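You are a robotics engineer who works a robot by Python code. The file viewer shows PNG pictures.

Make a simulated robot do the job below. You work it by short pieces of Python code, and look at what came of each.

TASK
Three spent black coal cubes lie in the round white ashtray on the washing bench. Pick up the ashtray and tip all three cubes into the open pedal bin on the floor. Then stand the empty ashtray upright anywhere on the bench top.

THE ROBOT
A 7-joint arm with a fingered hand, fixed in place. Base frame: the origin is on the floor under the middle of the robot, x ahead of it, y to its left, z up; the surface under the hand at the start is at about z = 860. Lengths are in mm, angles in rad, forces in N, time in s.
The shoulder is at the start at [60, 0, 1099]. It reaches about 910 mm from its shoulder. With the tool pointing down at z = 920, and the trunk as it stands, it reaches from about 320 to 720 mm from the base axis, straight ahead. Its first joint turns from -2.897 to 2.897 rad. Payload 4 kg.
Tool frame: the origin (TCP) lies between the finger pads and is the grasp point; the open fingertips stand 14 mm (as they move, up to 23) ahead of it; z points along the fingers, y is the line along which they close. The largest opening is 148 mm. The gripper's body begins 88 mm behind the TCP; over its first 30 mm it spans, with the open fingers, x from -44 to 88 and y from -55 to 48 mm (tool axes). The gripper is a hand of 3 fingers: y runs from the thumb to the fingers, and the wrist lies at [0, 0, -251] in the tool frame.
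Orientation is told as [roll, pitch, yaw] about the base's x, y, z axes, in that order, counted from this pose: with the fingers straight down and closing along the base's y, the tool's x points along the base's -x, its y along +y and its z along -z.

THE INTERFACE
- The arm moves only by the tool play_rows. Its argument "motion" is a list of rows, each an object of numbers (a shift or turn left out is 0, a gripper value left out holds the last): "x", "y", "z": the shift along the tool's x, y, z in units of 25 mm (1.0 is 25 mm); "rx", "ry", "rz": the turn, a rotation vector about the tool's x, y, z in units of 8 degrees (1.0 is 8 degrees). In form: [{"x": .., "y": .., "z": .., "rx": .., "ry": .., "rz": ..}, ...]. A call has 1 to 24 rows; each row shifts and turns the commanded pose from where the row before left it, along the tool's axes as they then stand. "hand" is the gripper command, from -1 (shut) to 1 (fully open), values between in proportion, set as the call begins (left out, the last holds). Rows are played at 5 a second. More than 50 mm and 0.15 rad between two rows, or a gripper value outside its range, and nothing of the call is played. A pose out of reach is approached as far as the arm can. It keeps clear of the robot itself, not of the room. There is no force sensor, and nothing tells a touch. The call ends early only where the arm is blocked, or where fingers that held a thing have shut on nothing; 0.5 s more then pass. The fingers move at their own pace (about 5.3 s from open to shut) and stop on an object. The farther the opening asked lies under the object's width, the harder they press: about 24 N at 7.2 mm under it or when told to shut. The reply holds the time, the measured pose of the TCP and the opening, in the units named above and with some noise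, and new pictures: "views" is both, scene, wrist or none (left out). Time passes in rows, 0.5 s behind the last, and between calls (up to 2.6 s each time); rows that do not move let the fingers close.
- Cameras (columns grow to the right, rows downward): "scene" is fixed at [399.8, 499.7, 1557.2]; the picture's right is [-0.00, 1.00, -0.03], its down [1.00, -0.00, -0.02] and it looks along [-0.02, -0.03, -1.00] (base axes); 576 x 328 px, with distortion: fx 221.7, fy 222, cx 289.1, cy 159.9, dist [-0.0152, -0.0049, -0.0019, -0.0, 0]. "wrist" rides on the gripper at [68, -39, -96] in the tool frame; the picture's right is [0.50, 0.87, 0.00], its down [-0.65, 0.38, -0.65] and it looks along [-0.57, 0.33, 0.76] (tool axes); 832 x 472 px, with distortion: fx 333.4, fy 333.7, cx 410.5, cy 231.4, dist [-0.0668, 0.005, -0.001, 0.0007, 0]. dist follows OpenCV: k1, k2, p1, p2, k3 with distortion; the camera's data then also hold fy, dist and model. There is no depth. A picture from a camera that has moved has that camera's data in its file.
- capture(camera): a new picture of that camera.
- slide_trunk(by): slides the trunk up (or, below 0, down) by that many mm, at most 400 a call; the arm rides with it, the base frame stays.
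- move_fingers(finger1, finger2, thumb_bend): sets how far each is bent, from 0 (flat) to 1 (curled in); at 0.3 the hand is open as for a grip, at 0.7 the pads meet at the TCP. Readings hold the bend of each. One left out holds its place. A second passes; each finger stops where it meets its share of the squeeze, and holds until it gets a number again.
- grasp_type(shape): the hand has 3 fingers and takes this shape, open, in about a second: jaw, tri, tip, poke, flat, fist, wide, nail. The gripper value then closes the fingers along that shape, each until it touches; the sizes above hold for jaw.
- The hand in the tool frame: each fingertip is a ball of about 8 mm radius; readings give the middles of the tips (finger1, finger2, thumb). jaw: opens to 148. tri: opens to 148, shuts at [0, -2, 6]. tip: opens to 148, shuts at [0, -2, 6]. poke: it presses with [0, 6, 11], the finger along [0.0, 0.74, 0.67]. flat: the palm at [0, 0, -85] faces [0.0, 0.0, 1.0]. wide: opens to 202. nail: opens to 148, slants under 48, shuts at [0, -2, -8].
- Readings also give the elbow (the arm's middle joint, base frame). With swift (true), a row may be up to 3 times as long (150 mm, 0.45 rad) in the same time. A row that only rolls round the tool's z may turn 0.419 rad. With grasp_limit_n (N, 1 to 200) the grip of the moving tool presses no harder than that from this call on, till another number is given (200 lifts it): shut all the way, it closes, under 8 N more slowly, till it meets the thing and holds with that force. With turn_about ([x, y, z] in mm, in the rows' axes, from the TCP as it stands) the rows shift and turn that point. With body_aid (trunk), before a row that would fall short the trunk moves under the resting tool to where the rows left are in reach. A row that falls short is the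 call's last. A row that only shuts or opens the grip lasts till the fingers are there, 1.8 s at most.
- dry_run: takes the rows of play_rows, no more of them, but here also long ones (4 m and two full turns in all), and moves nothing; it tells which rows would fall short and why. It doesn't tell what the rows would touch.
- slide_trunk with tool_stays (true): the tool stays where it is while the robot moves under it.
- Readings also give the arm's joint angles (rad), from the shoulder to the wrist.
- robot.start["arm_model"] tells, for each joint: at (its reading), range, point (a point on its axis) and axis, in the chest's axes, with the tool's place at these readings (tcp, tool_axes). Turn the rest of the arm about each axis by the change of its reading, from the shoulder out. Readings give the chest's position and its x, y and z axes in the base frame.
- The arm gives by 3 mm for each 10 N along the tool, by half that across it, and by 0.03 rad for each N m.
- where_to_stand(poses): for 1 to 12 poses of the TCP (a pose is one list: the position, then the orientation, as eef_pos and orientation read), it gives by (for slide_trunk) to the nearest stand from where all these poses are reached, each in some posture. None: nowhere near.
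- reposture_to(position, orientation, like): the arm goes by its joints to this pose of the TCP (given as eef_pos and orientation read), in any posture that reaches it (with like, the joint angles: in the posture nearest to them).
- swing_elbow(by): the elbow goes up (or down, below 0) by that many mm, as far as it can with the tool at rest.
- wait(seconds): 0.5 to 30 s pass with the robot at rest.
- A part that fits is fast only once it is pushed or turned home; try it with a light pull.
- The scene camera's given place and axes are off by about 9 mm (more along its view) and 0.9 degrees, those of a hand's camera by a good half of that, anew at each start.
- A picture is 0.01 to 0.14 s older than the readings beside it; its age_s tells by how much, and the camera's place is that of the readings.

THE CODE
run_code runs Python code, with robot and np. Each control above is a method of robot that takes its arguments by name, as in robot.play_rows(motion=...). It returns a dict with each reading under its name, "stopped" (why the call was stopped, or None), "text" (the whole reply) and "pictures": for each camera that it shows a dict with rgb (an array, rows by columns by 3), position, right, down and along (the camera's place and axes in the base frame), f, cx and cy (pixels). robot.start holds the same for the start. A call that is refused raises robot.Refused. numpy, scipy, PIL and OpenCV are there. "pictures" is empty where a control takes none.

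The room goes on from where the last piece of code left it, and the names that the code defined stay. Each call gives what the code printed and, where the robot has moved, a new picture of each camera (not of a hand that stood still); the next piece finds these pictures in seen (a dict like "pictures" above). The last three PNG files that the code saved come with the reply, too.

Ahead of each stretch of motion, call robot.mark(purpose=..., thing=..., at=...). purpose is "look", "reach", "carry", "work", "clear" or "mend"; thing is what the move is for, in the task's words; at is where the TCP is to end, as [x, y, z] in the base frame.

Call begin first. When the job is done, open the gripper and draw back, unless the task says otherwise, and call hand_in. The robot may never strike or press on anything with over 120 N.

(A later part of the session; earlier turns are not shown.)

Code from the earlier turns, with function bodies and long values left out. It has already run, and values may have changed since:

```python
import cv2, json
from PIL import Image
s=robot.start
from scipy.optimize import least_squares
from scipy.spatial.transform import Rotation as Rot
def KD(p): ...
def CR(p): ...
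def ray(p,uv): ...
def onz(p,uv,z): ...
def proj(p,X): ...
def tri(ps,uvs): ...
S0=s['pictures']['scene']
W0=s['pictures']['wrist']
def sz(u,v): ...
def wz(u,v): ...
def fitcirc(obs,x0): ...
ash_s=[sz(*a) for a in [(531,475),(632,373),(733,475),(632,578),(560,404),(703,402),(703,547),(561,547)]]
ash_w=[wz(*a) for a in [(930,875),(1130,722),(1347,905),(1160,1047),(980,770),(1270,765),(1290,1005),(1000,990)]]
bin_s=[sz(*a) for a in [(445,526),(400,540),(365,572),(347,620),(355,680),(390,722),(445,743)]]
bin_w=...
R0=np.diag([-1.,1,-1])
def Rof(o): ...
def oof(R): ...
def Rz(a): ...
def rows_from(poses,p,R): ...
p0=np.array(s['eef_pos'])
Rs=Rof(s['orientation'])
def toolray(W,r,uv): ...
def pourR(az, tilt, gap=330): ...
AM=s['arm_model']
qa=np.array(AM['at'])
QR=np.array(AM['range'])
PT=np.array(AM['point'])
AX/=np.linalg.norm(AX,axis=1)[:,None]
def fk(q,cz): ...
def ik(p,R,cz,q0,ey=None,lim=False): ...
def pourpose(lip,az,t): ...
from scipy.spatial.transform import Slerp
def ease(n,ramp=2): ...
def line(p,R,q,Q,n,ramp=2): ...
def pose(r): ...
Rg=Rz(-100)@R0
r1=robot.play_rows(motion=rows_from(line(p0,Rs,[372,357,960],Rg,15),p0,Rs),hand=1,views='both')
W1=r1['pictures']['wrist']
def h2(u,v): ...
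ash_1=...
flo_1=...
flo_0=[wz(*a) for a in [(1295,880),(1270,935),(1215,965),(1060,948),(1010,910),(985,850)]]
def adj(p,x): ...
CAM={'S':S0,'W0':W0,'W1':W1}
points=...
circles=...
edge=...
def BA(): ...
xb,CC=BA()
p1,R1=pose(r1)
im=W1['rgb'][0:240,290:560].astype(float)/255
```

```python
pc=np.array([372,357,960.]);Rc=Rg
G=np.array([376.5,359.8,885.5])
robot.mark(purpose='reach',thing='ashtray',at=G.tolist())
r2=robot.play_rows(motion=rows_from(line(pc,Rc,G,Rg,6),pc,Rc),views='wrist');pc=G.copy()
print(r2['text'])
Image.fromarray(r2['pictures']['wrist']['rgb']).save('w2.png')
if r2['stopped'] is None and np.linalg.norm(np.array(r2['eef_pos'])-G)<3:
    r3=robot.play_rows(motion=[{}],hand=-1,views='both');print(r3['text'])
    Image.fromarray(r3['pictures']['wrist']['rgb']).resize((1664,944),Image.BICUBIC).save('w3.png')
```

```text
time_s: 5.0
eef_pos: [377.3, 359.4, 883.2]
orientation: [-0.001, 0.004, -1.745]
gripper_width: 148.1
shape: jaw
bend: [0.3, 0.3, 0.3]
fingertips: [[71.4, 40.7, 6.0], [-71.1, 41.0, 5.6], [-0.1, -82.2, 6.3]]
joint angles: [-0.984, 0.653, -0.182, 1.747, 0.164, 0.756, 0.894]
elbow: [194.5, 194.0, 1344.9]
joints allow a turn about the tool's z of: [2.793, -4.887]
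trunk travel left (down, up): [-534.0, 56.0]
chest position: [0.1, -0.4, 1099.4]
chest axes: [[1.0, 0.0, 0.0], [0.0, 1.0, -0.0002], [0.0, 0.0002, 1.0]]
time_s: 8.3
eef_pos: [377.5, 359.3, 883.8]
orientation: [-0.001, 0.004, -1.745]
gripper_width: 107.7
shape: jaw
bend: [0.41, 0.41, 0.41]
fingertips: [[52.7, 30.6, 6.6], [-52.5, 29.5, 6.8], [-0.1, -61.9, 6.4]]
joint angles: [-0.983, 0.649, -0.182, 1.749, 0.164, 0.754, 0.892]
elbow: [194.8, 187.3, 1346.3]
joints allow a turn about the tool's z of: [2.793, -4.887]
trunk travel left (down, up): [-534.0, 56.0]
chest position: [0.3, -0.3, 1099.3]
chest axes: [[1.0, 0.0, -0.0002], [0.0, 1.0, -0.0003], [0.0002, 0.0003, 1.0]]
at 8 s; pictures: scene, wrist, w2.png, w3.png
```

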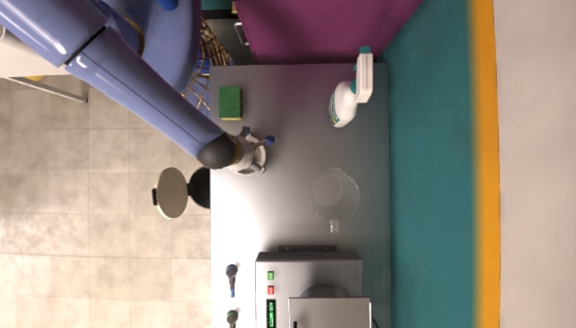

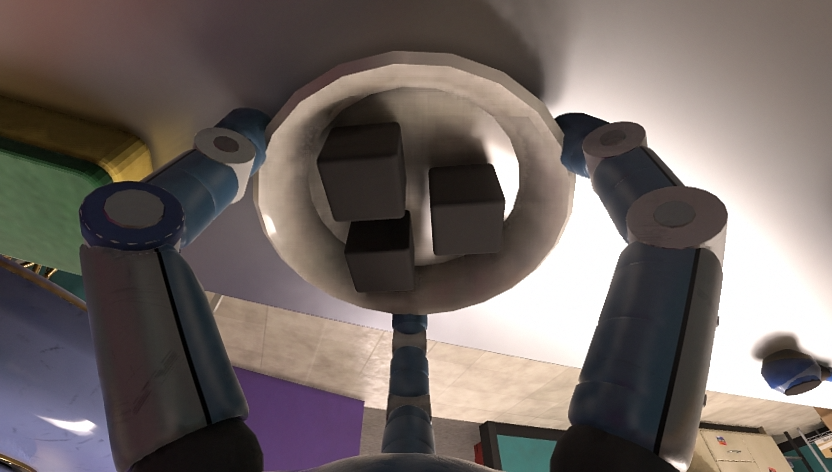

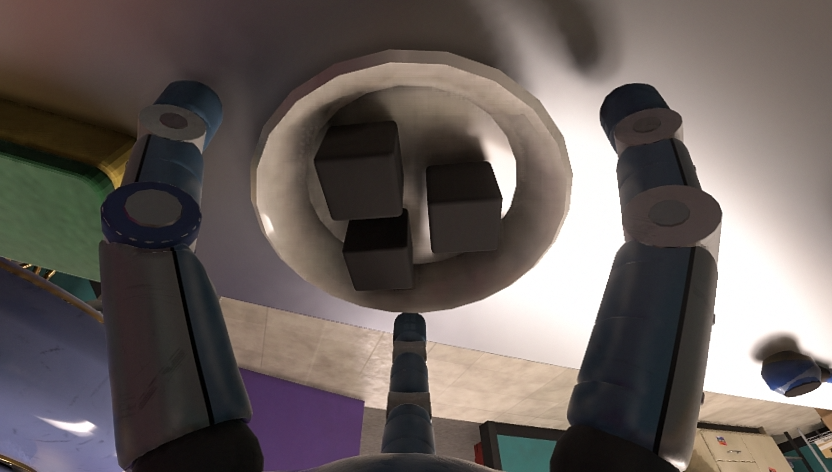

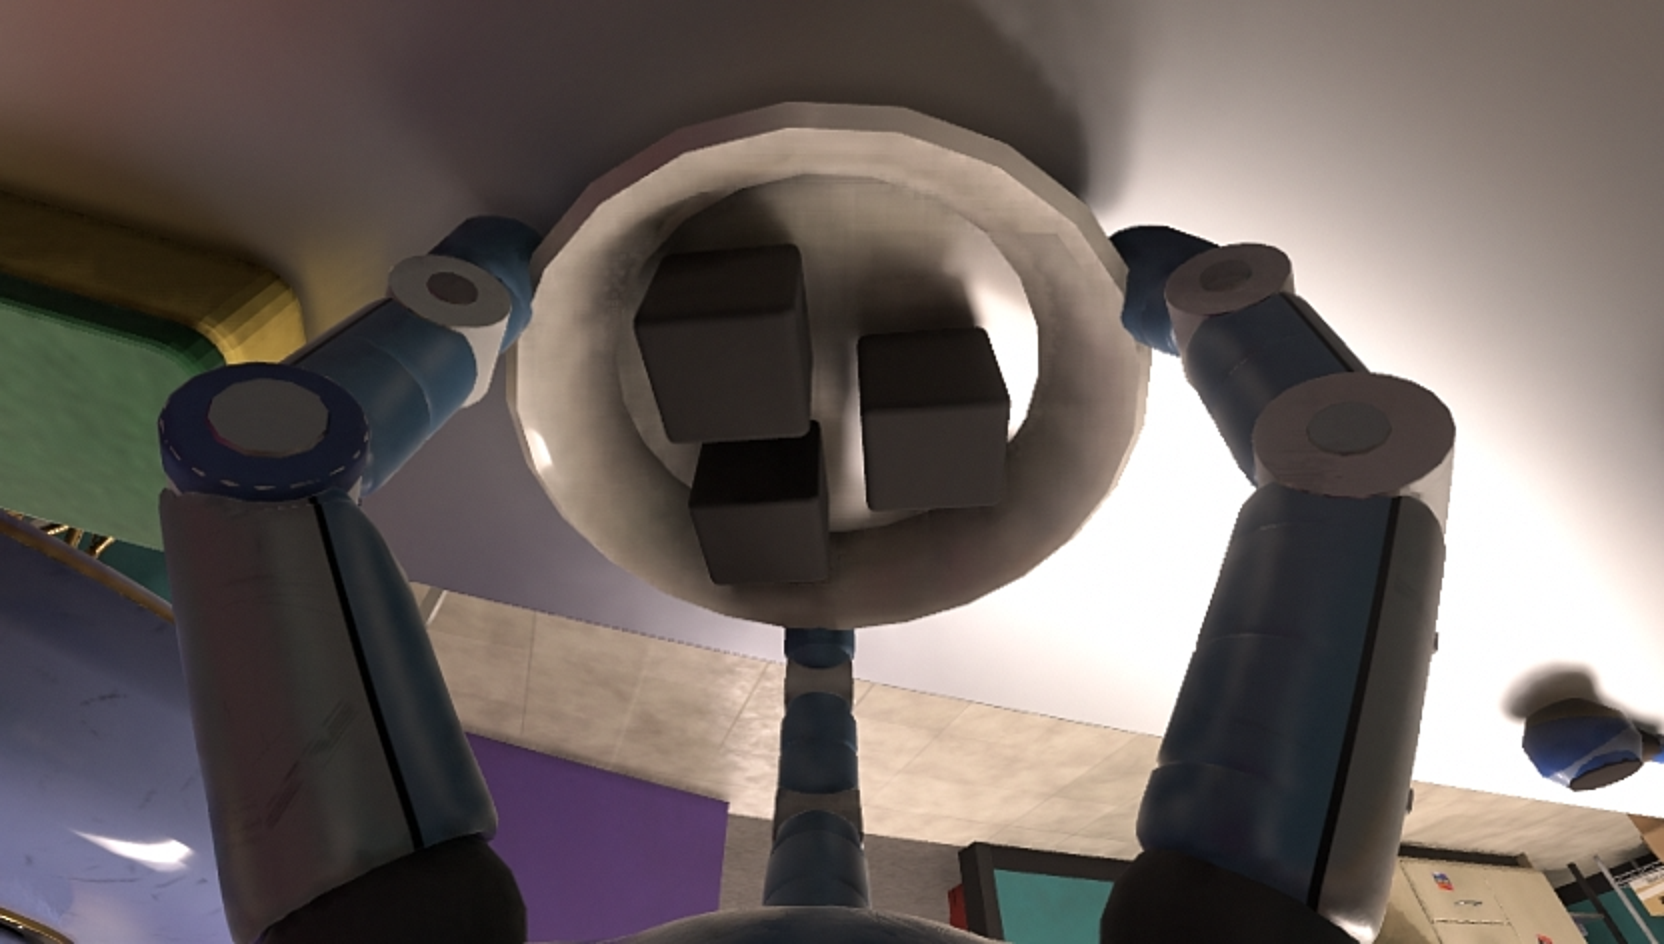

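```python
def jac(q,cz):
    a,B,_=fk(q,cz);J=np.zeros((6,7))
    for i in range(7):
        d=np.zeros(7);d[i]=1e-5;a2,B2,_=fk(q+d,cz)
        J[:3,i]=(a2-a)/1e-5/1000;J[3:,i]=Rot.from_matrix(B2@B.T).as_rotvec()/1e-5
    return a,B,J
def track(q,poses,cz,sub=3):
    q=np.array(q,float);out=[]
    for p,R in poses:
        a,B,_=fk(q,cz)
        for pp,RR in line(a,B,p,R,sub,0):
          for it in range(4):
            a,B,J=jac(q,cz);e=np.r_[(pp-a)/1000,Rot.from_matrix(RR@B.T).as_rotvec()]
            free=np.ones(7,bool)
            for k in range(3):
                Jf=J*free;dq=Jf.T@np.linalg.solve(Jf@Jf.T+1e-4*np.eye(6),e)
                bad=((q+dq>QR[:,1])|(q+dq<QR[:,0]))&free
                if not bad.any():break
                free&=~bad
            q=np.clip(q+dq,QR[:,0],QR[:,1])
        out.append((q.copy(),fk(q,cz)[2],np.abs(e).max()))
    return out
o=track(qa,line(p0,Rs,[372,357,960],Rg,15),1098);print(o[-1][0],r1['joint angles'])
q3=np.array(r3['joint angles'])
for az in (12,20):
 for drop in (400,330):
  lip=[555,46,465]
  pA,RA=pourpose(lip,az,0)
  up=G+[0,0,60];over=np.array([pA[0],pA[1],930])
  path=line(G,Rg,up,Rg,3)+line(up,Rg,over,RA,10)+line(over,RA,pA+[0,0,drop],RA,3)
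  o=track(q3,path,1099);print('az',az,'drop',drop,pA,o[-1][0],o[-1][1][3])
  ts=list(range(8,121,8))
  o2=track(o[-1][0],[pourpose(lip,az,t) for t in ts],1099-drop)
  for t,(q,pts,e) in zip(ts,o2):
      if t%16==0 or t>96: print('  ',t,q,pts[3].round(),pts[5].round(),round(e,4))
  poses=[(up,Rg),(over,RA),(pA+[0,0,drop],RA)]+[(pourpose(lip,az,t)[0]+[0,0,drop],pourR(az,t)) for t in ts]
  print(robot.dry_run(motion=rows_from(poses,G,Rg))['text'])
```

```text
[-1.01  0.51 -0.21  1.71  0.12  0.93  0.93] [-0.984, 0.504, -0.175, 1.723, 0.11, 0.922, 0.941]
az 12 drop 400 [611.73  58.06 457.  ] [-0.33  0.91 -0.36  1.38  0.36  0.91  0.71] [ 335.79   79.36 1278.83]
   16 [-0.29  0.72 -0.27  1.72  0.46  0.48  0.57] [301.  62. 929.] [544.  44. 714.] 0.0
   32 [ 0.06  0.6   0.16  2.    0.59 -0.    0.29] [279.  -7. 957.] [477.  29. 702.] 0.0
   48 [ 0.53  0.69  0.66  2.22  0.27 -0.5   0.38] [ 276. -100.  940.] [417.  17. 671.] 0.0
   64 [ 0.66  0.85  0.73  2.37 -0.04 -0.95  0.46] [ 289. -147.  900.] [367.   6. 624.] 0.0
   80 [ 0.68  1.06  0.66  2.42 -0.35 -1.36  0.43] [ 313. -177.  838.] [331.  -2. 564.] 0.0
   96 [ 0.66  1.28  0.54  2.34 -0.66 -1.69  0.38] [ 333. -188.  766.] [313.  -5. 497.] 0.0
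   104 [ 0.64  1.38  0.49  2.27 -0.8  -1.83  0.36] [ 341. -187.  731.] [311.  -6. 463.] 0.0
   112 [ 0.61  1.47  0.45  2.18 -0.93 -1.94  0.34] [ 346. -181.  700.] [314.  -5. 428.] 0.0
   120 [ 0.65  1.59  0.48  2.06 -1.1  -1.98  0.28] [ 337. -191.  659.] [321.  -4. 394.] 0.0
every row is in reach
fingertips at the last pose, as now bent (base frame): [[509.0, 36.0, 975.0], [566.0, -6.0, 895.0], [543.0, 98.0, 895.0]]
az 12 drop 330 [611.73  58.06 457.  ] [-0.3   1.04 -0.32  1.37  0.39  0.8   0.69] [ 357.42   80.59 1239.45]
   16 [-0.22  0.86 -0.18  1.71  0.5   0.34  0.51] [333.  55. 962.] [544.  44. 714.] 0.0
   32 [ 0.17  0.79  0.28  1.98  0.47 -0.18  0.33] [322. -34. 981.] [477.  29. 702.] 0.0
   48 [ 0.46  0.89  0.57  2.18  0.14 -0.65  0.42] [ 321. -108.  956.] [417.  17. 671.] 0.0
   64 [ 0.56  1.05  0.58  2.29 -0.15 -1.08  0.47] [ 332. -146.  909.] [367.   6. 624.] 0.0
   80 [ 0.58  1.25  0.51  2.29 -0.44 -1.46  0.45] [ 345. -167.  844.] [331.  -2. 564.] 0.0
   96 [ 0.57  1.45  0.42  2.18 -0.72 -1.76  0.42] [ 353. -170.  775.] [313.  -5. 497.] 0.0
   104 [ 0.55  1.55  0.39  2.08 -0.84 -1.89  0.41] [ 354. -165.  743.] [311.  -6. 463.] 0.0
   112 [ 0.53  1.64  0.36  1.97 -0.94 -2.    0.41] [ 354. -158.  712.] [314.  -5. 428.] 0.0
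   120 [ 0.61  1.77  0.42  1.84 -1.14 -1.99  0.35] [ 333. -174.  671.] [321.  -4. 394.] 0.0
every row is in reach
fingertips at the last pose, as now bent (base frame): [[510.0, 36.0, 905.0], [566.0, -5.0, 825.0], [544.0, 98.0, 825.0]]
az 20 drop 400 [609.5   65.84 457.  ] [-0.32  0.9  -0.33  1.39  0.33  0.9   0.61] [ 334.39   79.4  1280.94]
   16 [-0.25  0.71 -0.21  1.72  0.45  0.49  0.43] [302.  52. 931.] [545.  42. 714.] 0.0
   32 [0.19 0.62 0.29 1.99 0.63 0.03 0.08] [281. -32. 954.] [480.  19. 702.] 0.0
   48 [ 0.74  0.81  0.87  2.21  0.3  -0.43  0.08] [ 270. -156.  914.] [422.  -2. 671.] 0.0
   64 [ 0.95  1.06  0.98  2.35 -0.09 -0.77  0.12] [ 261. -229.  846.] [374. -20. 624.] 0.0
   80 [ 1.06  1.32  0.92  2.38 -0.52 -1.    0.11] [ 249. -274.  762.] [340. -32. 564.] 0.0
   96 [ 1.11  1.55  0.82  2.31 -0.97 -1.15  0.15] [ 233. -291.  682.] [322. -39. 497.] 0.0
   104 [ 1.12  1.64  0.77  2.24 -1.17 -1.23  0.19] [ 228. -290.  649.] [321. -39. 463.] 0.0
   112 [ 1.11  1.73  0.73  2.14 -1.35 -1.31  0.25] [ 227. -284.  619.] [323. -38. 428.] 0.0
   120 [ 1.09  1.81  0.71  2.03 -1.5  -1.41  0.31] [ 228. -273.  591.] [330. -36. 394.] 0.0
every row is in reach
fingertips at the last pose, as now bent (base frame): [[511.0, 29.0, 975.0], [573.0, -4.0, 895.0], [536.0, 96.0, 895.0]]
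az 20 drop 330 [609.5   65.84 457.  ] [-0.3   1.03 -0.29  1.37  0.36  0.79  0.59] [ 356.3    81.05 1241.52]
   16 [-0.18  0.86 -0.12  1.7   0.48  0.35  0.38] [334.  45. 963.] [545.  42. 714.] 0.0
   32 [ 0.28  0.82  0.4   1.97  0.47 -0.14  0.14] [322. -61. 975.] [480.  19. 702.] 0.0
   48 [ 0.65  0.99  0.73  2.16  0.1  -0.56  0.18] [ 310. -160.  933.] [422.  -2. 671.] 0.0
   64 [ 0.83  1.2   0.78  2.26 -0.28 -0.88  0.21] [ 297. -220.  868.] [374. -20. 624.] 0.0
   80 [ 0.93  1.42  0.72  2.26 -0.68 -1.11  0.21] [ 281. -255.  794.] [340. -32. 564.] 0.0
   96 [ 0.97  1.61  0.64  2.14 -1.07 -1.3   0.27] [ 267. -264.  725.] [322. -39. 497.] 0.0
   104 [ 0.97  1.7   0.6   2.05 -1.23 -1.39  0.31] [ 263. -260.  694.] [321. -39. 463.] 0.0
   112 [ 0.96  1.79  0.58  1.94 -1.38 -1.49  0.35] [ 261. -252.  665.] [323. -38. 428.] 0.0
   120 [ 0.94  1.88  0.58  1.82 -1.5  -1.59  0.39] [ 260. -240.  638.] [330. -36. 394.] 0.0
every row is in reach
fingertips at the last pose, as now bent (base frame): [[511.0, 30.0, 905.0], [573.0, -3.0, 825.0], [536.0, 96.0, 825.0]]
at 8 s; pictures: scene, wrist
```

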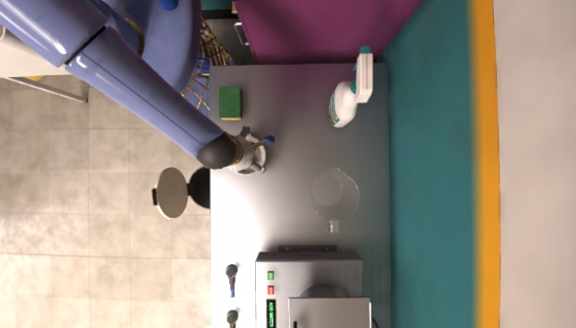

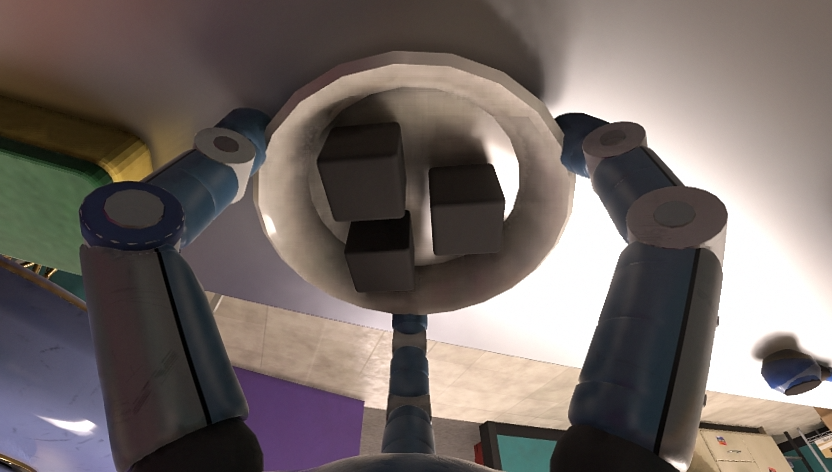

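```python
def bez(P,R,Q,n,ramp=3,r0=0.,r1=1.):
    P=np.array(P,float);u=np.linspace(0,1,400)[:,None]
    C=(1-u)**3*P[0]+3*(1-u)**2*u*P[1]+3*(1-u)*u**2*P[2]+u**3*P[3]
    L=np.r_[0,np.cumsum(np.linalg.norm(np.diff(C,axis=0),axis=1))];L/=L[-1]
    sl=Slerp([0,1],Rot.from_matrix([R,Q]))
    return [(np.array([np.interp(t,L,C[:,k]) for k in range(3)]),sl(np.clip((t-r0)/(r1-r0),0,1)).as_matrix()) for t in ease(n,ramp)]
AZ=13;LIP=np.array([555,46,465.])
pA,RA=pourpose(LIP,AZ,0);over=pA+[0,0,400]
path=bez([G,G+[0,0,110],[over[0]-40,over[1]+50,985],over],Rg,RA,17,3,0.08,1)
print(np.array([p for p,_ in path]).round())
robot.mark(purpose='carry',thing='ashtray',at=pA.round().tolist())
r4=robot.play_rows(motion=rows_from(path,G,Rg),views='both');print(r4['text'])
pc,Rc=over,RA
W4=r4['pictures']['wrist']
Image.fromarray(W4['rgb']).resize((1664,944),Image.BICUBIC).save('w4.png')
```

```text
[[377. 359. 894.]
 [380. 356. 909.]
 [389. 344. 928.]
 [406. 322. 944.]
 [425. 298. 954.]
 [444. 273. 959.]
 [464. 248. 961.]
 [483. 222. 960.]
 [503. 197. 956.]
 [523. 172. 950.]
 [542. 148. 941.]
 [560. 125. 929.]
 [577. 102. 914.]
 [593.  82. 895.]
 [603.  69. 877.]
 [609.  62. 864.]
 [612.  59. 857.]]
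time_s: 12.2
eef_pos: [612.5, 58.1, 855.9]
orientation: [0.004, 0.0, -2.39]
gripper_width: 107.2
shape: jaw
bend: [0.41, 0.42, 0.41]
fingertips: [[52.5, 30.1, 6.5], [-51.9, 29.9, 6.2], [0.1, -62.5, 5.8]]
joint angles: [-0.312, 0.906, -0.335, 1.388, 0.335, 0.901, 0.709]
elbow: [334.6, 77.3, 1276.0]
joints allow a turn about the tool's z of: [2.618, -4.538]
trunk travel left (down, up): [-534.0, 56.0]
chest position: [0.4, -0.5, 1099.3]
chest axes: [[1.0, 0.0, -0.0003], [0.0, 1.0, -0.0001], [0.0003, 0.0001, 1.0]]
at 12 s; pictures: scene, wrist, w4.png
```

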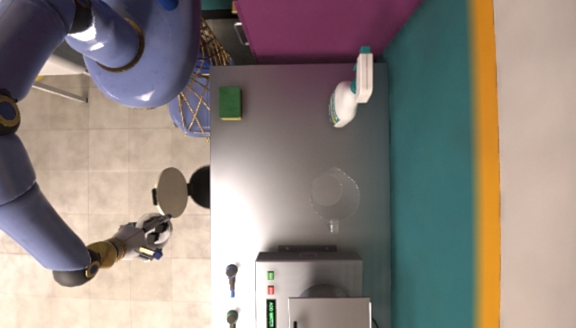

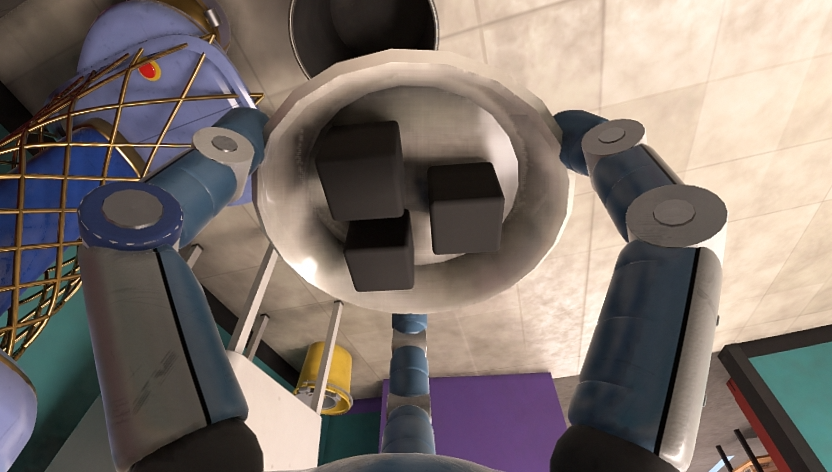

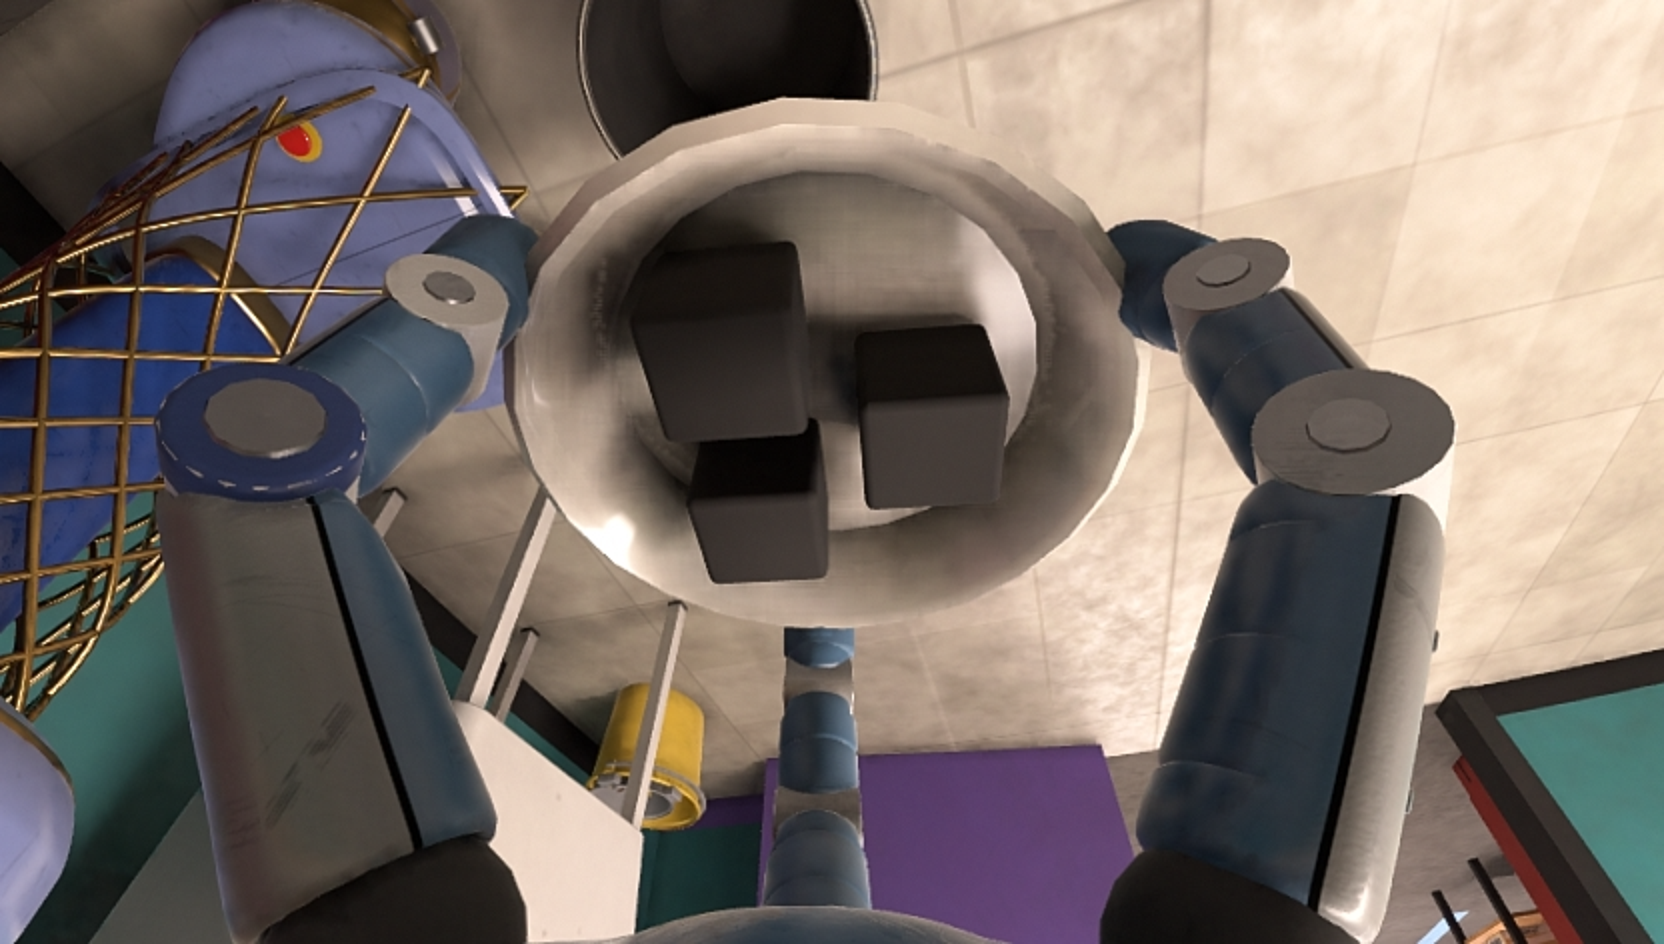

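```python
CAM['W4']=W4
bin_4=[h2(*a) for a in [(582,2),(576,45),(583,95),(600,135),(617,158),(865,2),(877,45),(877,90)]]
circles['bin'][0].append(('W4',bin_4))
xb,CC=BA()
print('base spike',tri([CC['S'],CC['W4']],[sz(328,382),h2(528,190)]),tri([CC['S'],CC['W4']],[sz(437,405),h2(428,70)]))
print('floor of bin',onz(CC['W4'],[h2(660,30),h2(700,90),h2(835,40)],10))
q4=np.array(r4['joint angles'])
ts=list(np.arange(6,121,6))
o2=track(q4,[pourpose(LIP,AZ,t) for t in ts],699)
for t,(q,pts,e) in zip(ts,o2): print('  ',t,q,pts[3].round(),pts[5].round(),round(e,4))
print(robot.dry_run(motion=rows_from([(pourpose(LIP,AZ,t)[0]+[0,0,400],pourR(AZ,t)) for t in ts],pc,Rc))['text'])
im=W4['rgb'][0:100,270:470].astype(float)/255
Image.fromarray((np.clip(im*3,0,1)**.7*255).astype(np.uint8)).resize((1200,600),Image.BICUBIC).save('bin_before.png')
```

```text
cam [ 0.46  1.48 14.05 -0.14  0.54  0.27] [-0.87  0.97 -3.36 -0.2   0.07 -0.26] bench [859.06 242.24  -0.  ] rms 0.5708246788819776
cubeA [371.41 335.17 892.39]
cubeB [354.03 371.43 892.91]
cubeC [393.37 368.82 894.07]
sp1 [174.16 343.59 890.45]
tab [ 543.88 -105.8   598.94]
hinge [543.54 -74.09 329.79]
g [708.71 434.64 935.79]
r [750.1  435.47 935.21]
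ash [376.27 359.91 885.39  59.4 ]
floor [376.27 360.31 869.43  43.71]
bin [527.97  48.59 334.72 123.99]
base spike (array([291.41, -21.88, 374.97]), [array([10. ,  6.7]), array([-7.6, 32.1])]) (array([314.8 , 103.58, 441.84]), [array([7. , 5.4]), array([-6.5, 29.6])])
floor of bin [[412.18  77.77  10.  ]
 [432.71  -0.2   10.  ]
 [614.     3.62  10.  ]]
   6 [-0.31  0.83 -0.32  1.52  0.36  0.75  0.67] [322.  73. 901.] [587.  53. 712.] 0.0
   12 [-0.3   0.76 -0.28  1.64  0.4   0.59  0.61] [309.  65. 919.] [561.  47. 714.] 0.0
   18 [-0.26  0.7  -0.22  1.76  0.45  0.42  0.54] [297.  54. 935.] [536.  42. 714.] 0.0
   24 [-0.17  0.64 -0.11  1.86  0.51  0.25  0.44] [288.  35. 947.] [510.  36. 710.] 0.0
   30 [-0.    0.6   0.09  1.97  0.56  0.07  0.33] [281.   3. 956.] [486.  30. 704.] 0.0
   36 [ 0.24  0.61  0.36  2.06  0.51 -0.13  0.29] [277. -40. 956.] [462.  24. 695.] 0.0
   42 [ 0.42  0.65  0.55  2.15  0.38 -0.32  0.33] [275. -76. 949.] [439.  19. 684.] 0.0
   48 [ 0.54  0.69  0.67  2.22  0.25 -0.49  0.38] [ 276. -102.  939.] [417.  14. 671.] 0.0
   54 [ 0.61  0.75  0.72  2.29  0.12 -0.66  0.42] [ 278. -123.  927.] [397.   9. 655.] 0.0
   60 [ 0.65  0.81  0.74  2.34  0.01 -0.83  0.45] [ 283. -140.  912.] [378.   5. 637.] 0.0
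   66 [ 0.68  0.88  0.73  2.38 -0.1  -0.99  0.46] [ 290. -155.  893.] [362.   1. 617.] 0.0
   72 [ 0.69  0.96  0.71  2.41 -0.22 -1.15  0.45] [ 299. -168.  871.] [348.  -2. 595.] 0.0
   78 [ 0.7   1.04  0.68  2.41 -0.33 -1.29  0.43] [ 307. -179.  845.] [335.  -5. 572.] 0.0
   84 [ 0.7   1.12  0.63  2.41 -0.45 -1.43  0.41] [ 315. -188.  818.] [326.  -7. 548.] 0.0
   90 [ 0.7   1.21  0.59  2.38 -0.57 -1.55  0.39] [ 323. -193.  791.] [319.  -9. 523.] 0.0
   96 [ 0.69  1.29  0.55  2.34 -0.69 -1.66  0.37] [ 329. -196.  764.] [314. -10. 497.] 0.0
   102 [ 0.67  1.36  0.51  2.29 -0.8  -1.76  0.36] [ 334. -195.  738.] [312. -10. 471.] 0.0
   108 [ 0.66  1.43  0.48  2.22 -0.9  -1.85  0.34] [ 338. -193.  713.] [313. -10. 445.] 0.0
   114 [ 0.64  1.5   0.46  2.15 -0.99 -1.93  0.33] [ 341. -188.  690.] [316.  -9. 419.] 0.0
   120 [ 0.64  1.58  0.46  2.06 -1.1  -1.98  0.31] [ 339. -188.  664.] [322.  -8. 394.] 0.0
every row is in reach
fingertips at the last pose, as now bent (base frame): [[509.0, 34.0, 974.0], [565.0, -6.0, 895.0], [542.0, 98.0, 894.0]]
at 12 s; pictures: scene, wrist, bin_before.png
```

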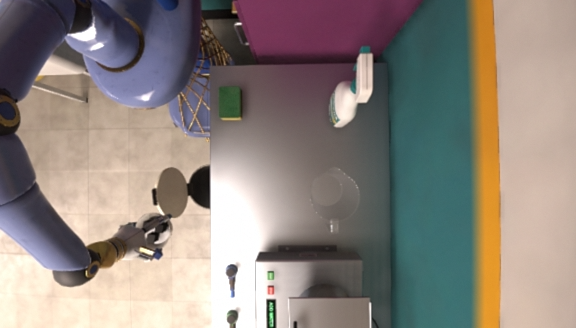

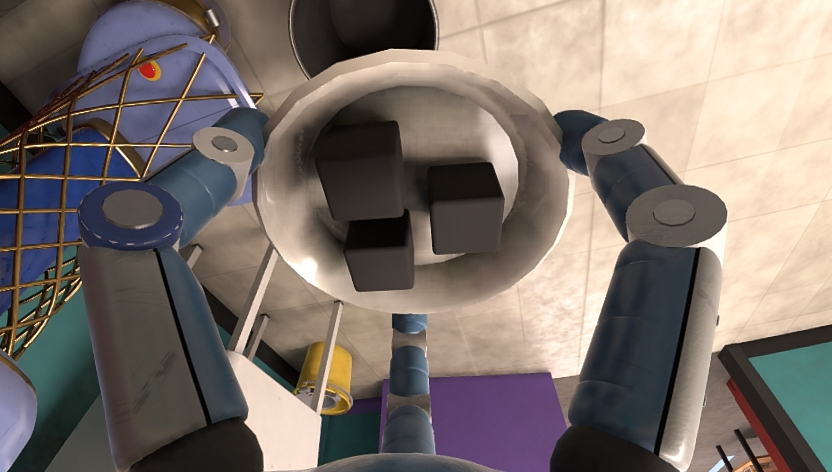

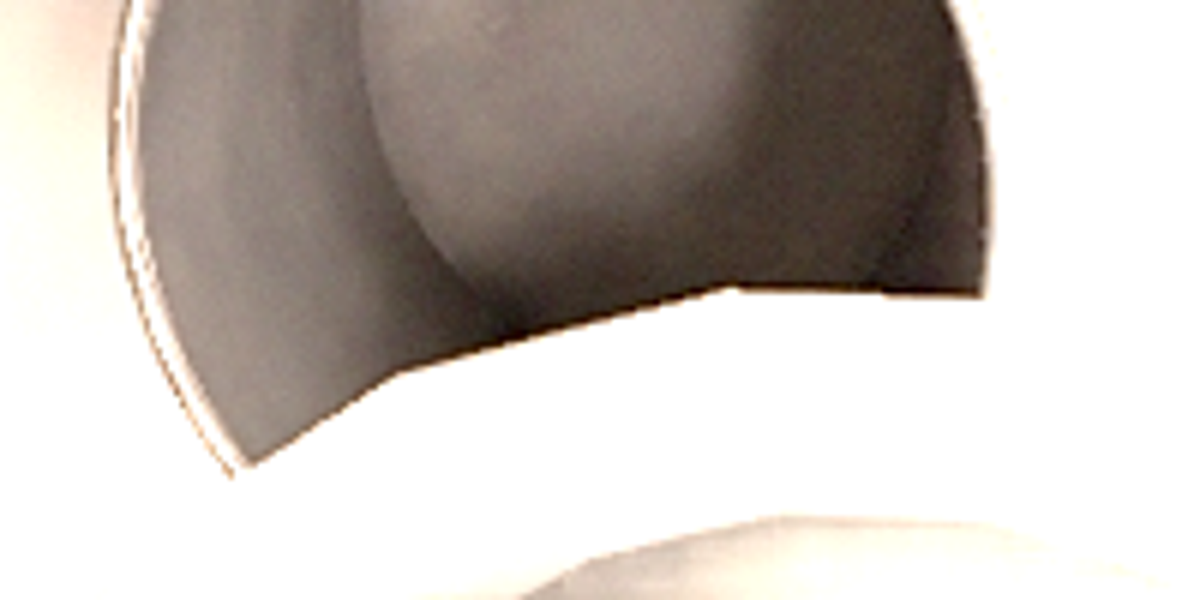

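```python
robot.mark(purpose='carry',thing='ashtray',at=pA.round().tolist())
r5=robot.slide_trunk(by=-400);print(r5['text'])
W5=robot.capture(camera='wrist')['pictures']['wrist']
Image.fromarray(W5['rgb']).resize((1664,944),Image.BICUBIC).save('w5.png')
```

```text
time_s: 17.4
eef_pos: [611.2, 58.8, 456.8]
orientation: [0.004, 0.002, -2.39]
gripper_width: 106.8
shape: jaw
bend: [0.42, 0.42, 0.41]
fingertips: [[53.3, 28.8, 5.8], [-51.9, 29.1, 5.6], [0.3, -64.3, 6.5]]
joint angles: [-0.323, 0.904, -0.351, 1.389, 0.351, 0.904, 0.698]
elbow: [337.9, 77.7, 880.1]
trunk travel left (down, up): [-134.0, 456.0]
chest position: [0.4, -0.5, 698.9]
chest axes: [[1.0, 0.0, -0.0003], [0.0, 1.0, -0.0001], [0.0003, 0.0001, 1.0]]
at 17 s; pictures: scene, wrist, w5.png
```

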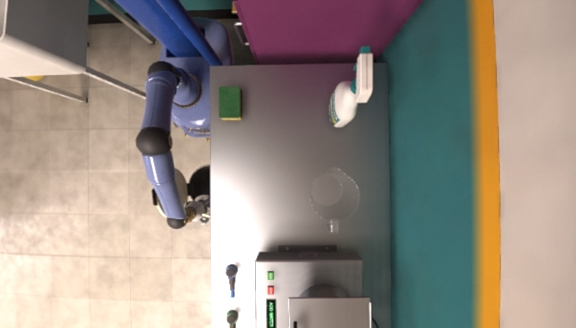

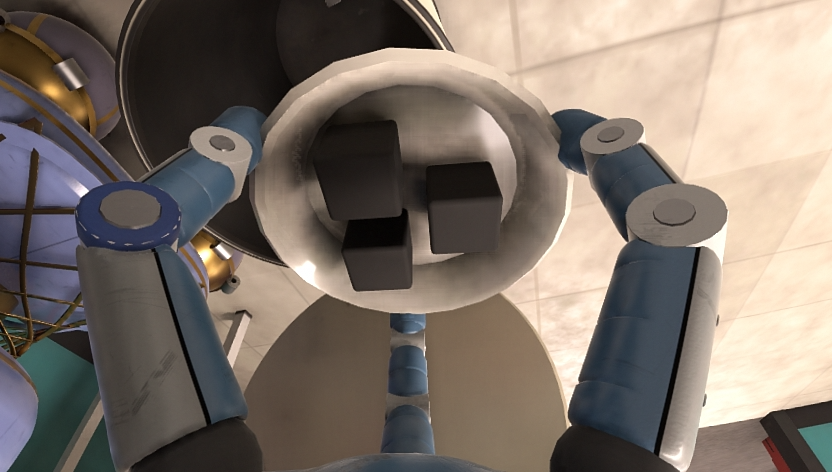

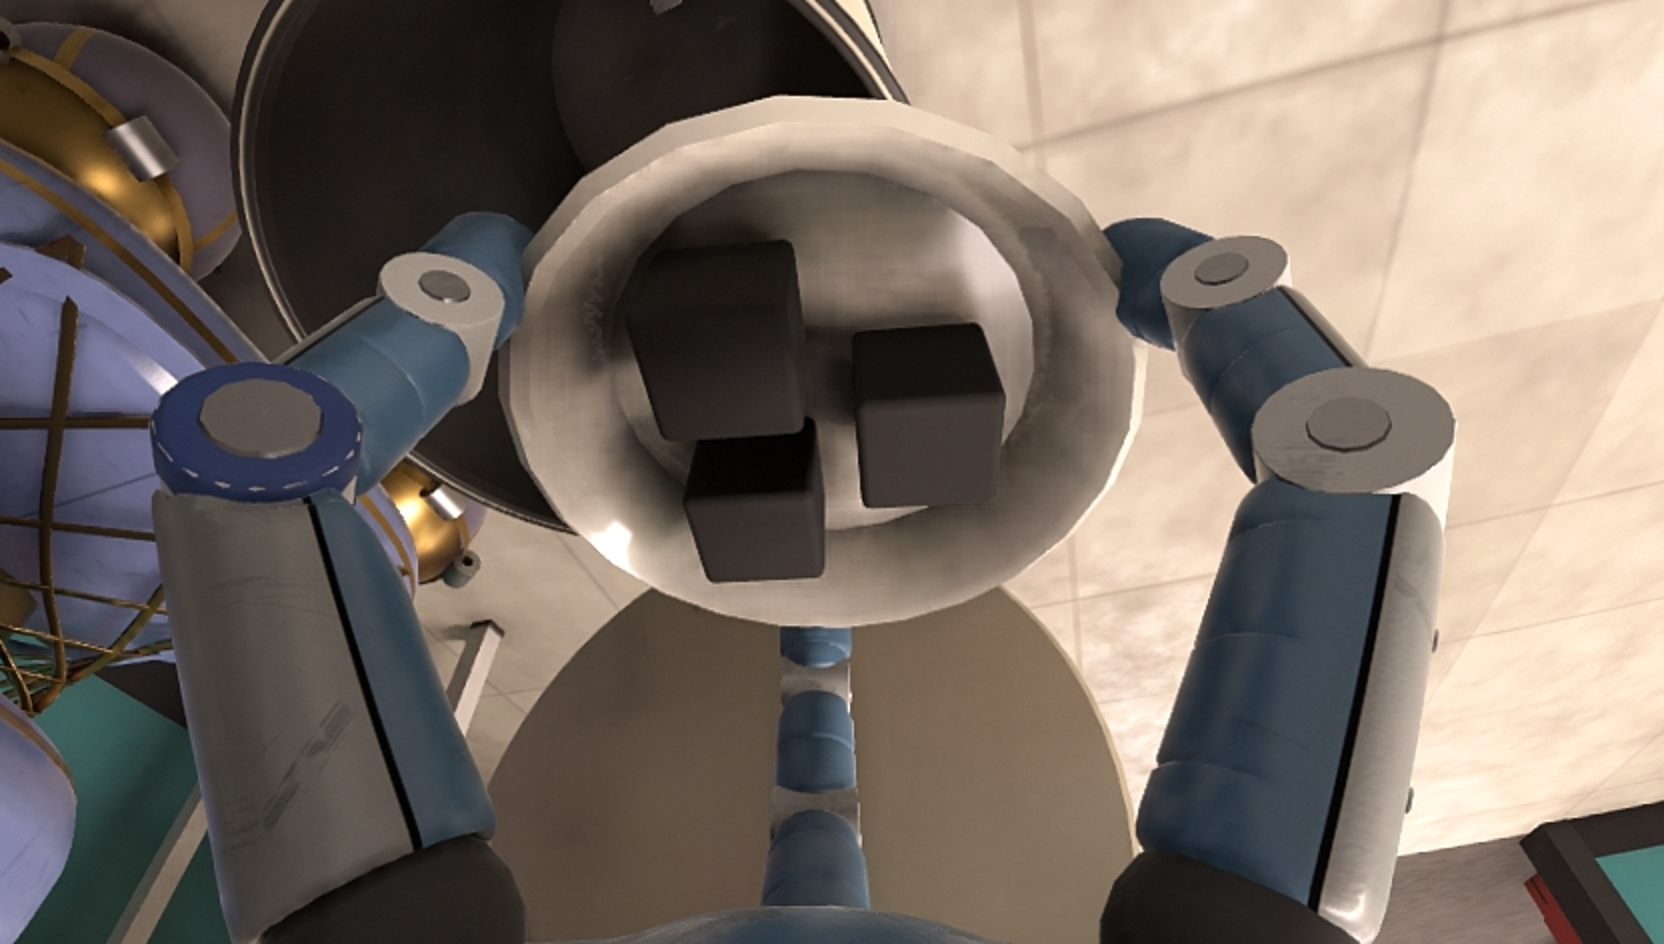

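```python
CAM['W5']=W5
circles['bin'][0].append(('W5',[h2(*a) for a in [(270,2),(238,80),(231,160),(245,250),(290,340),(420,465),(500,505),(570,533),(905,100),(870,50),(825,2)]]))
xb,CC=BA();B=xb[-4:]
assert np.hypot(B[0]-528,B[1]-48)<15 and abs(B[2]-335)<20
LIP2=np.array([B[0]+26*np.cos(np.radians(AZ)),B[1]+26*np.sin(np.radians(AZ)),B[2]+100])
def pp(t):
    k=min(t/60,1);return pourpose(LIP+(LIP2-LIP)*k,AZ,t)
t1=[3,9,16,23,30,37,43,47];t2=[51,57,63,69,75,81,87,93,99,103,105]
pc,Rc=pp(0)
d=robot.dry_run(motion=rows_from([pp(t) for t in t1+t2],pc,Rc));print(d['text'])
assert 'every row is in reach' in d['text']
robot.mark(purpose='work',thing='ashtray: tip the coal cubes into the pedal bin',at=pp(105)[0].round().tolist())
r6=robot.play_rows(motion=rows_from([pp(t) for t in t1],pc,Rc));print(r6['text']);pc,Rc=pp(t1[-1])
if r6['stopped'] is None and r6['elbow'][1]<20 and np.linalg.norm(np.array(r6['eef_pos'])-pc)<6 and r6['gripper_width']>102:
    r7=robot.play_rows(motion=rows_from([pp(t) for t in t2],pc,Rc),views='wrist');print(r7['text']);pc,Rc=pp(t2[-1]);print(pc,oof(Rc))
```

```text
cam [ 0.87  0.87 17.71 -0.14  0.43  0.12] [-0.7   0.71 -2.44 -0.28  0.03 -0.5 ] bench [859.76 242.81   0.  ] rms 0.6377177049818014
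cubeA [371.3  335.37 893.22]
cubeB [353.96 371.31 893.75]
cubeC [392.89 368.9  895.06]
sp1 [175.05 342.9  891.  ]
tab [ 543.44 -102.61  603.68]
hinge [543.   -70.73 339.28]
g [705.38 435.   937.85]
r [746.31 435.92 937.44]
ash [375.97 359.88 886.24  58.9 ]
floor [375.86 360.46 870.99  43.18]
bin [527.74  50.64 344.36 122.5 ]
every row is in reach
fingertips at the last pose, as now bent (base frame): [[536.0, 53.0, 561.0], [572.0, 7.0, 472.0], [548.0, 111.0, 472.0]]
time_s: 20.1
eef_pos: [598.1, 62.2, 484.3]
orientation: [0.489, 0.686, -2.209]
gripper_width: 106.8
shape: jaw
bend: [0.42, 0.42, 0.41]
fingertips: [[53.3, 28.8, 5.8], [-51.9, 29.1, 5.6], [0.3, -64.3, 6.5]]
joint angles: [0.513, 0.744, 0.656, 2.21, 0.267, -0.511, 0.351]
elbow: [287.9, -101.6, 929.2]
joints allow a turn about the tool's z of: [4.189, -6.109]
trunk travel left (down, up): [-134.0, 456.0]
chest position: [0.3, -0.6, 698.9]
chest axes: [[1.0, 0.0, -0.0002], [0.0, 1.0, -0.0001], [0.0002, 0.0001, 1.0]]
time_s: 22.7
eef_pos: [547.0, 54.1, 500.7]
orientation: [2.072, 0.991, -0.915]
gripper_width: 107.0
shape: jaw
bend: [0.42, 0.42, 0.41]
fingertips: [[53.1, 27.3, 6.4], [-51.9, 29.1, 5.6], [0.3, -64.3, 6.5]]
joint angles: [0.675, 1.494, 0.515, 2.206, -0.901, -1.789, 0.298]
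elbow: [332.1, -198.4, 690.8]
joints allow a turn about the tool's z of: [3.142, -3.491]
trunk travel left (down, up): [-134.0, 456.0]
chest position: [1.6, -0.3, 697.7]
chest axes: [[1.0, 0.0, -0.0003], [0.0, 1.0, 0.0], [0.0003, 0.0, 1.0]]
[545.98  54.85 502.45] [ 2.06  0.99 -0.92]
at 23 s; pictures: scene, wrist
```

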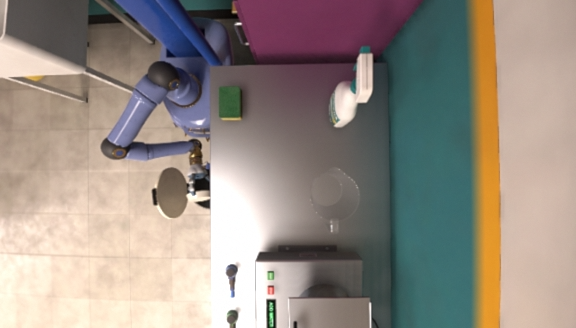

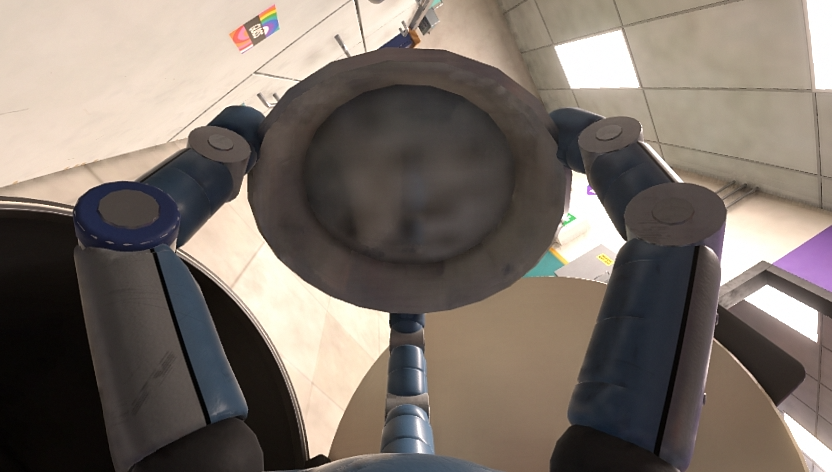

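```python
mask=np.zeros((472,832),np.uint8)
cv2.ellipse(mask,(411,180),(164,134),0,0,360,1,-1)
for poly in ([(265,105),(225,104),(188,135),(185,150),(140,180),(75,195),(72,245),(105,472),(265,472),(245,400),(182,245),(250,190)],
             [(550,110),(645,115),(680,182),(728,200),(712,472),(548,472),(570,400),(622,240),(570,170)],[(388,310),(427,310),(436,472),(378,472)]):
    cv2.fillPoly(mask,[np.array(poly,np.int32)],1)
mask[450:]=1
p5,R5=pose(r5);Cw=CC['W5'];camT=R5.T@(Cw['position']-p5);camR=R5.T@CR(Cw)
def camat(p,R):
    q=dict(Cw);q['position']=p+R@camT;q['right'],q['down'],q['along']=(R@camR).T;return q
gx,gy=np.meshgrid(np.arange(-105,106,10),np.arange(-105,106,10));m=np.hypot(gx,gy)<=105
FL=np.c_[gx[m]+B[0],gy[m]+B[1],np.full(m.sum(),35.)]
def vis(p,R):
    c=camat(np.array(p,float),R);uv=proj(c,FL);o=c['position']
    X=FL+(o-FL)*((B[2]-35)/(o[2]-35));ok=np.hypot(X[:,0]-B[0],X[:,1]-B[1])<116
    ok&=(uv[:,0]>=0)&(uv[:,0]<831)&(uv[:,1]>=0)&(uv[:,1]<471)
    ok[ok]=mask[uv[ok,1].astype(int),uv[ok,0].astype(int)]==0
    return ok
for t in (0,10,15,20,25,30,35,40):
    for p in ([546,55,520],[560,60,540],[590,70,540],[546,90,540]):
        a=vis(p,pourR(AZ,t));b=vis(np.array(p)+[0,0,400],pourR(AZ,t));print(t,p,a.mean().round(2),b.mean().round(2),(a|b).mean().round(2))
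```

```text
0 [546, 55, 520] 0.42 0.47 0.71
0 [560, 60, 540] 0.43 0.51 0.74
0 [590, 70, 540] 0.44 0.6 0.82
0 [546, 90, 540] 0.41 0.62 0.83
10 [546, 55, 520] 0.45 0.73 0.74
10 [560, 60, 540] 0.46 0.74 0.76
10 [590, 70, 540] 0.45 0.73 0.73
10 [546, 90, 540] 0.33 0.63 0.63
15 [546, 55, 520] 0.46 0.69 0.69
15 [560, 60, 540] 0.46 0.69 0.69
15 [590, 70, 540] 0.42 0.65 0.65
15 [546, 90, 540] 0.27 0.51 0.51
20 [546, 55, 520] 0.42 0.64 0.64
20 [560, 60, 540] 0.42 0.64 0.64
20 [590, 70, 540] 0.35 0.62 0.62
20 [546, 90, 540] 0.24 0.44 0.44
25 [546, 55, 520] 0.36 0.62 0.62
25 [560, 60, 540] 0.34 0.61 0.61
25 [590, 70, 540] 0.28 0.54 0.54
25 [546, 90, 540] 0.19 0.42 0.42
30 [546, 55, 520] 0.31 0.5 0.5
30 [560, 60, 540] 0.29 0.45 0.45
30 [590, 70, 540] 0.24 0.37 0.38
30 [546, 90, 540] 0.13 0.3 0.3
35 [546, 55, 520] 0.27 0.33 0.34
35 [560, 60, 540] 0.26 0.28 0.3
35 [590, 70, 540] 0.23 0.23 0.27
35 [546, 90, 540] 0.1 0.13 0.16
40 [546, 55, 520] 0.26 0.26 0.31
40 [560, 60, 540] 0.24 0.26 0.31
40 [590, 70, 540] 0.27 0.26 0.34
40 [546, 90, 540] 0.13 0.09 0.18
at 23 s; pictures: none, as the robot has not moved
```

```python
res=[]
for t in (0,3,6,9):
  for t2_ in (0,4,8):
    for x in (520,546,570,600):
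      for y in (55,75,90):
        R=Rot.from_rotvec(Rz(AZ)@np.array([1.,0,0])*np.radians(t2_)).as_matrix()@pourR(AZ,t)
        a=vis([x,y,520],R);b=vis([x,y,920],R);res.append(((a|b).mean().round(2),a.mean().round(2),b.mean().round(2),t,t2_,x,y))
for r_ in sorted(res,reverse=True)[:20]: print([float(v) for v in r_])
```

```text
[0.83, 0.38, 0.63, 0.0, 0.0, 570.0, 90.0]
[0.82, 0.42, 0.62, 0.0, 0.0, 600.0, 75.0]
[0.82, 0.39, 0.61, 0.0, 0.0, 546.0, 90.0]
[0.81, 0.46, 0.66, 3.0, 0.0, 600.0, 55.0]
[0.81, 0.41, 0.6, 0.0, 0.0, 570.0, 75.0]
[0.81, 0.4, 0.59, 0.0, 0.0, 520.0, 90.0]
[0.8, 0.49, 0.72, 6.0, 0.0, 600.0, 55.0]
[0.8, 0.42, 0.68, 3.0, 0.0, 600.0, 75.0]
[0.8, 0.41, 0.57, 0.0, 0.0, 546.0, 75.0]
[0.8, 0.4, 0.66, 3.0, 0.0, 570.0, 75.0]
[0.79, 0.51, 0.76, 9.0, 0.0, 600.0, 55.0]
[0.79, 0.45, 0.57, 0.0, 0.0, 600.0, 55.0]
[0.79, 0.4, 0.64, 3.0, 0.0, 546.0, 75.0]
[0.79, 0.34, 0.65, 0.0, 0.0, 600.0, 90.0]
[0.78, 0.46, 0.69, 6.0, 0.0, 570.0, 55.0]
[0.78, 0.43, 0.62, 3.0, 0.0, 570.0, 55.0]
[0.78, 0.39, 0.64, 3.0, 0.0, 520.0, 90.0]
[0.78, 0.38, 0.66, 3.0, 0.0, 570.0, 90.0]
[0.77, 0.41, 0.54, 0.0, 0.0, 520.0, 75.0]
[0.77, 0.4, 0.61, 3.0, 0.0, 520.0, 75.0]
at 23 s; pictures: none, as the robot has not moved
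```

```python
U=np.array([570,80,520.])
path=line(pc,Rc,U,RA,15,2)
o2=track(np.array(r7['joint angles']),path,699)
for q,pts,e in o2[::2]: print(q,pts[3].round(),pts[5].round(),round(e,4))
rows=rows_from(path,pc,Rc);d=robot.dry_run(motion=rows);print(d['text'])
assert 'every row is in reach' in d['text'] and max(p[3][1] for _,p,_ in o2)<140
robot.mark(purpose='carry',thing='empty ashtray',at=[470,355,884])
r8=robot.play_rows(motion=rows,views='both');print(r8['text']);pc,Rc=U,RA
W8=r8['pictures']['wrist'];S8=r8['pictures']['scene']
def enh(im,g=3,k=4): 
    return Image.fromarray((np.clip(im/255*g,0,1)**.8*255).astype(np.uint8)).resize((im.shape[1]*k,im.shape[0]*k),Image.BICUBIC)
Image.fromarray(W8['rgb']).save('w8.png');enh(W8['rgb'][0:140,220:580]).save('b8.png')
if r8['stopped'] is None and r8['elbow'][1]<150:
    r9=robot.slide_trunk(by=400);print(r9['text']);pc=U+[0,0,400]
    W9=robot.capture(camera='wrist')['pictures']['wrist'];enh(W9['rgb'][0:100,290:500],3,6).save('b9.png')
```

```text
[ 0.68  1.46  0.53  2.25 -0.85 -1.75  0.29] [ 334. -199.  705.] [308.   0. 449.] 0.0
[ 0.72  1.3   0.61  2.39 -0.59 -1.56  0.3 ] [ 324. -203.  762.] [305.   2. 510.] 0.0
[ 0.74  1.06  0.76  2.47 -0.22 -1.25  0.33] [ 303. -188.  841.] [320.   9. 582.] 0.0
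[ 0.71  0.8   0.85  2.43  0.15 -0.84  0.33] [ 274. -149.  916.] [353.  19. 649.] 0.0
[ 0.52  0.57  0.71  2.27  0.59 -0.36  0.16] [250. -81. 968.] [403.  34. 704.] 0.0
[-0.49  0.51 -0.44  2.03  0.87  0.32  0.18] [238.  77. 977.] [464.  51. 745.] 0.0
[-0.63  0.69 -0.66  1.73  0.61  0.78  0.51] [264. 121. 941.] [534.  70. 767.] 0.0
[-0.61  0.78 -0.68  1.56  0.55  1.    0.59] [284. 128. 918.] [570.  80. 771.] 0.0
every row is in reach
fingertips at the last pose, as now bent (base frame): [[628.0, 95.0, 513.0], [551.0, 21.0, 512.0], [526.0, 126.0, 513.0]]
time_s: 26.6
eef_pos: [570.1, 77.9, 519.2]
orientation: [0.002, 0.001, -2.388]
gripper_width: 107.0
shape: jaw
bend: [0.42, 0.42, 0.41]
fingertips: [[53.1, 27.3, 6.4], [-52.9, 28.4, 6.7], [0.3, -64.3, 6.5]]
joint angles: [-0.569, 0.756, -0.62, 1.562, 0.501, 0.984, 0.614]
elbow: [285.7, 120.2, 921.3]
joints allow a turn about the tool's z of: [2.793, -4.712]
trunk travel left (down, up): [-134.0, 456.0]
chest position: [1.6, -0.2, 697.7]
chest axes: [[1.0, 0.0, -0.0003], [0.0, 1.0, -0.0002], [0.0003, 0.0002, 1.0]]
time_s: 31.9
eef_pos: [570.8, 78.6, 918.3]
orientation: [0.002, 0.003, -2.388]
gripper_width: 107.1
shape: jaw
bend: [0.42, 0.42, 0.41]
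fingertips: [[53.1, 27.3, 6.4], [-52.9, 28.4, 6.7], [-0.7, -64.9, 6.2]]
joint angles: [-0.578, 0.766, -0.634, 1.564, 0.518, 0.983, 0.602]
elbow: [284.3, 122.4, 1324.2]
trunk travel left (down, up): [-534.0, 56.0]
chest position: [-0.7, -0.2, 1099.4]
chest axes: [[1.0, 0.0, -0.0003], [0.0, 1.0, -0.0001], [0.0003, 0.0001, 1.0]]
at 32 s; pictures: scene, wrist, w8.png, b8.png, b9.png
```

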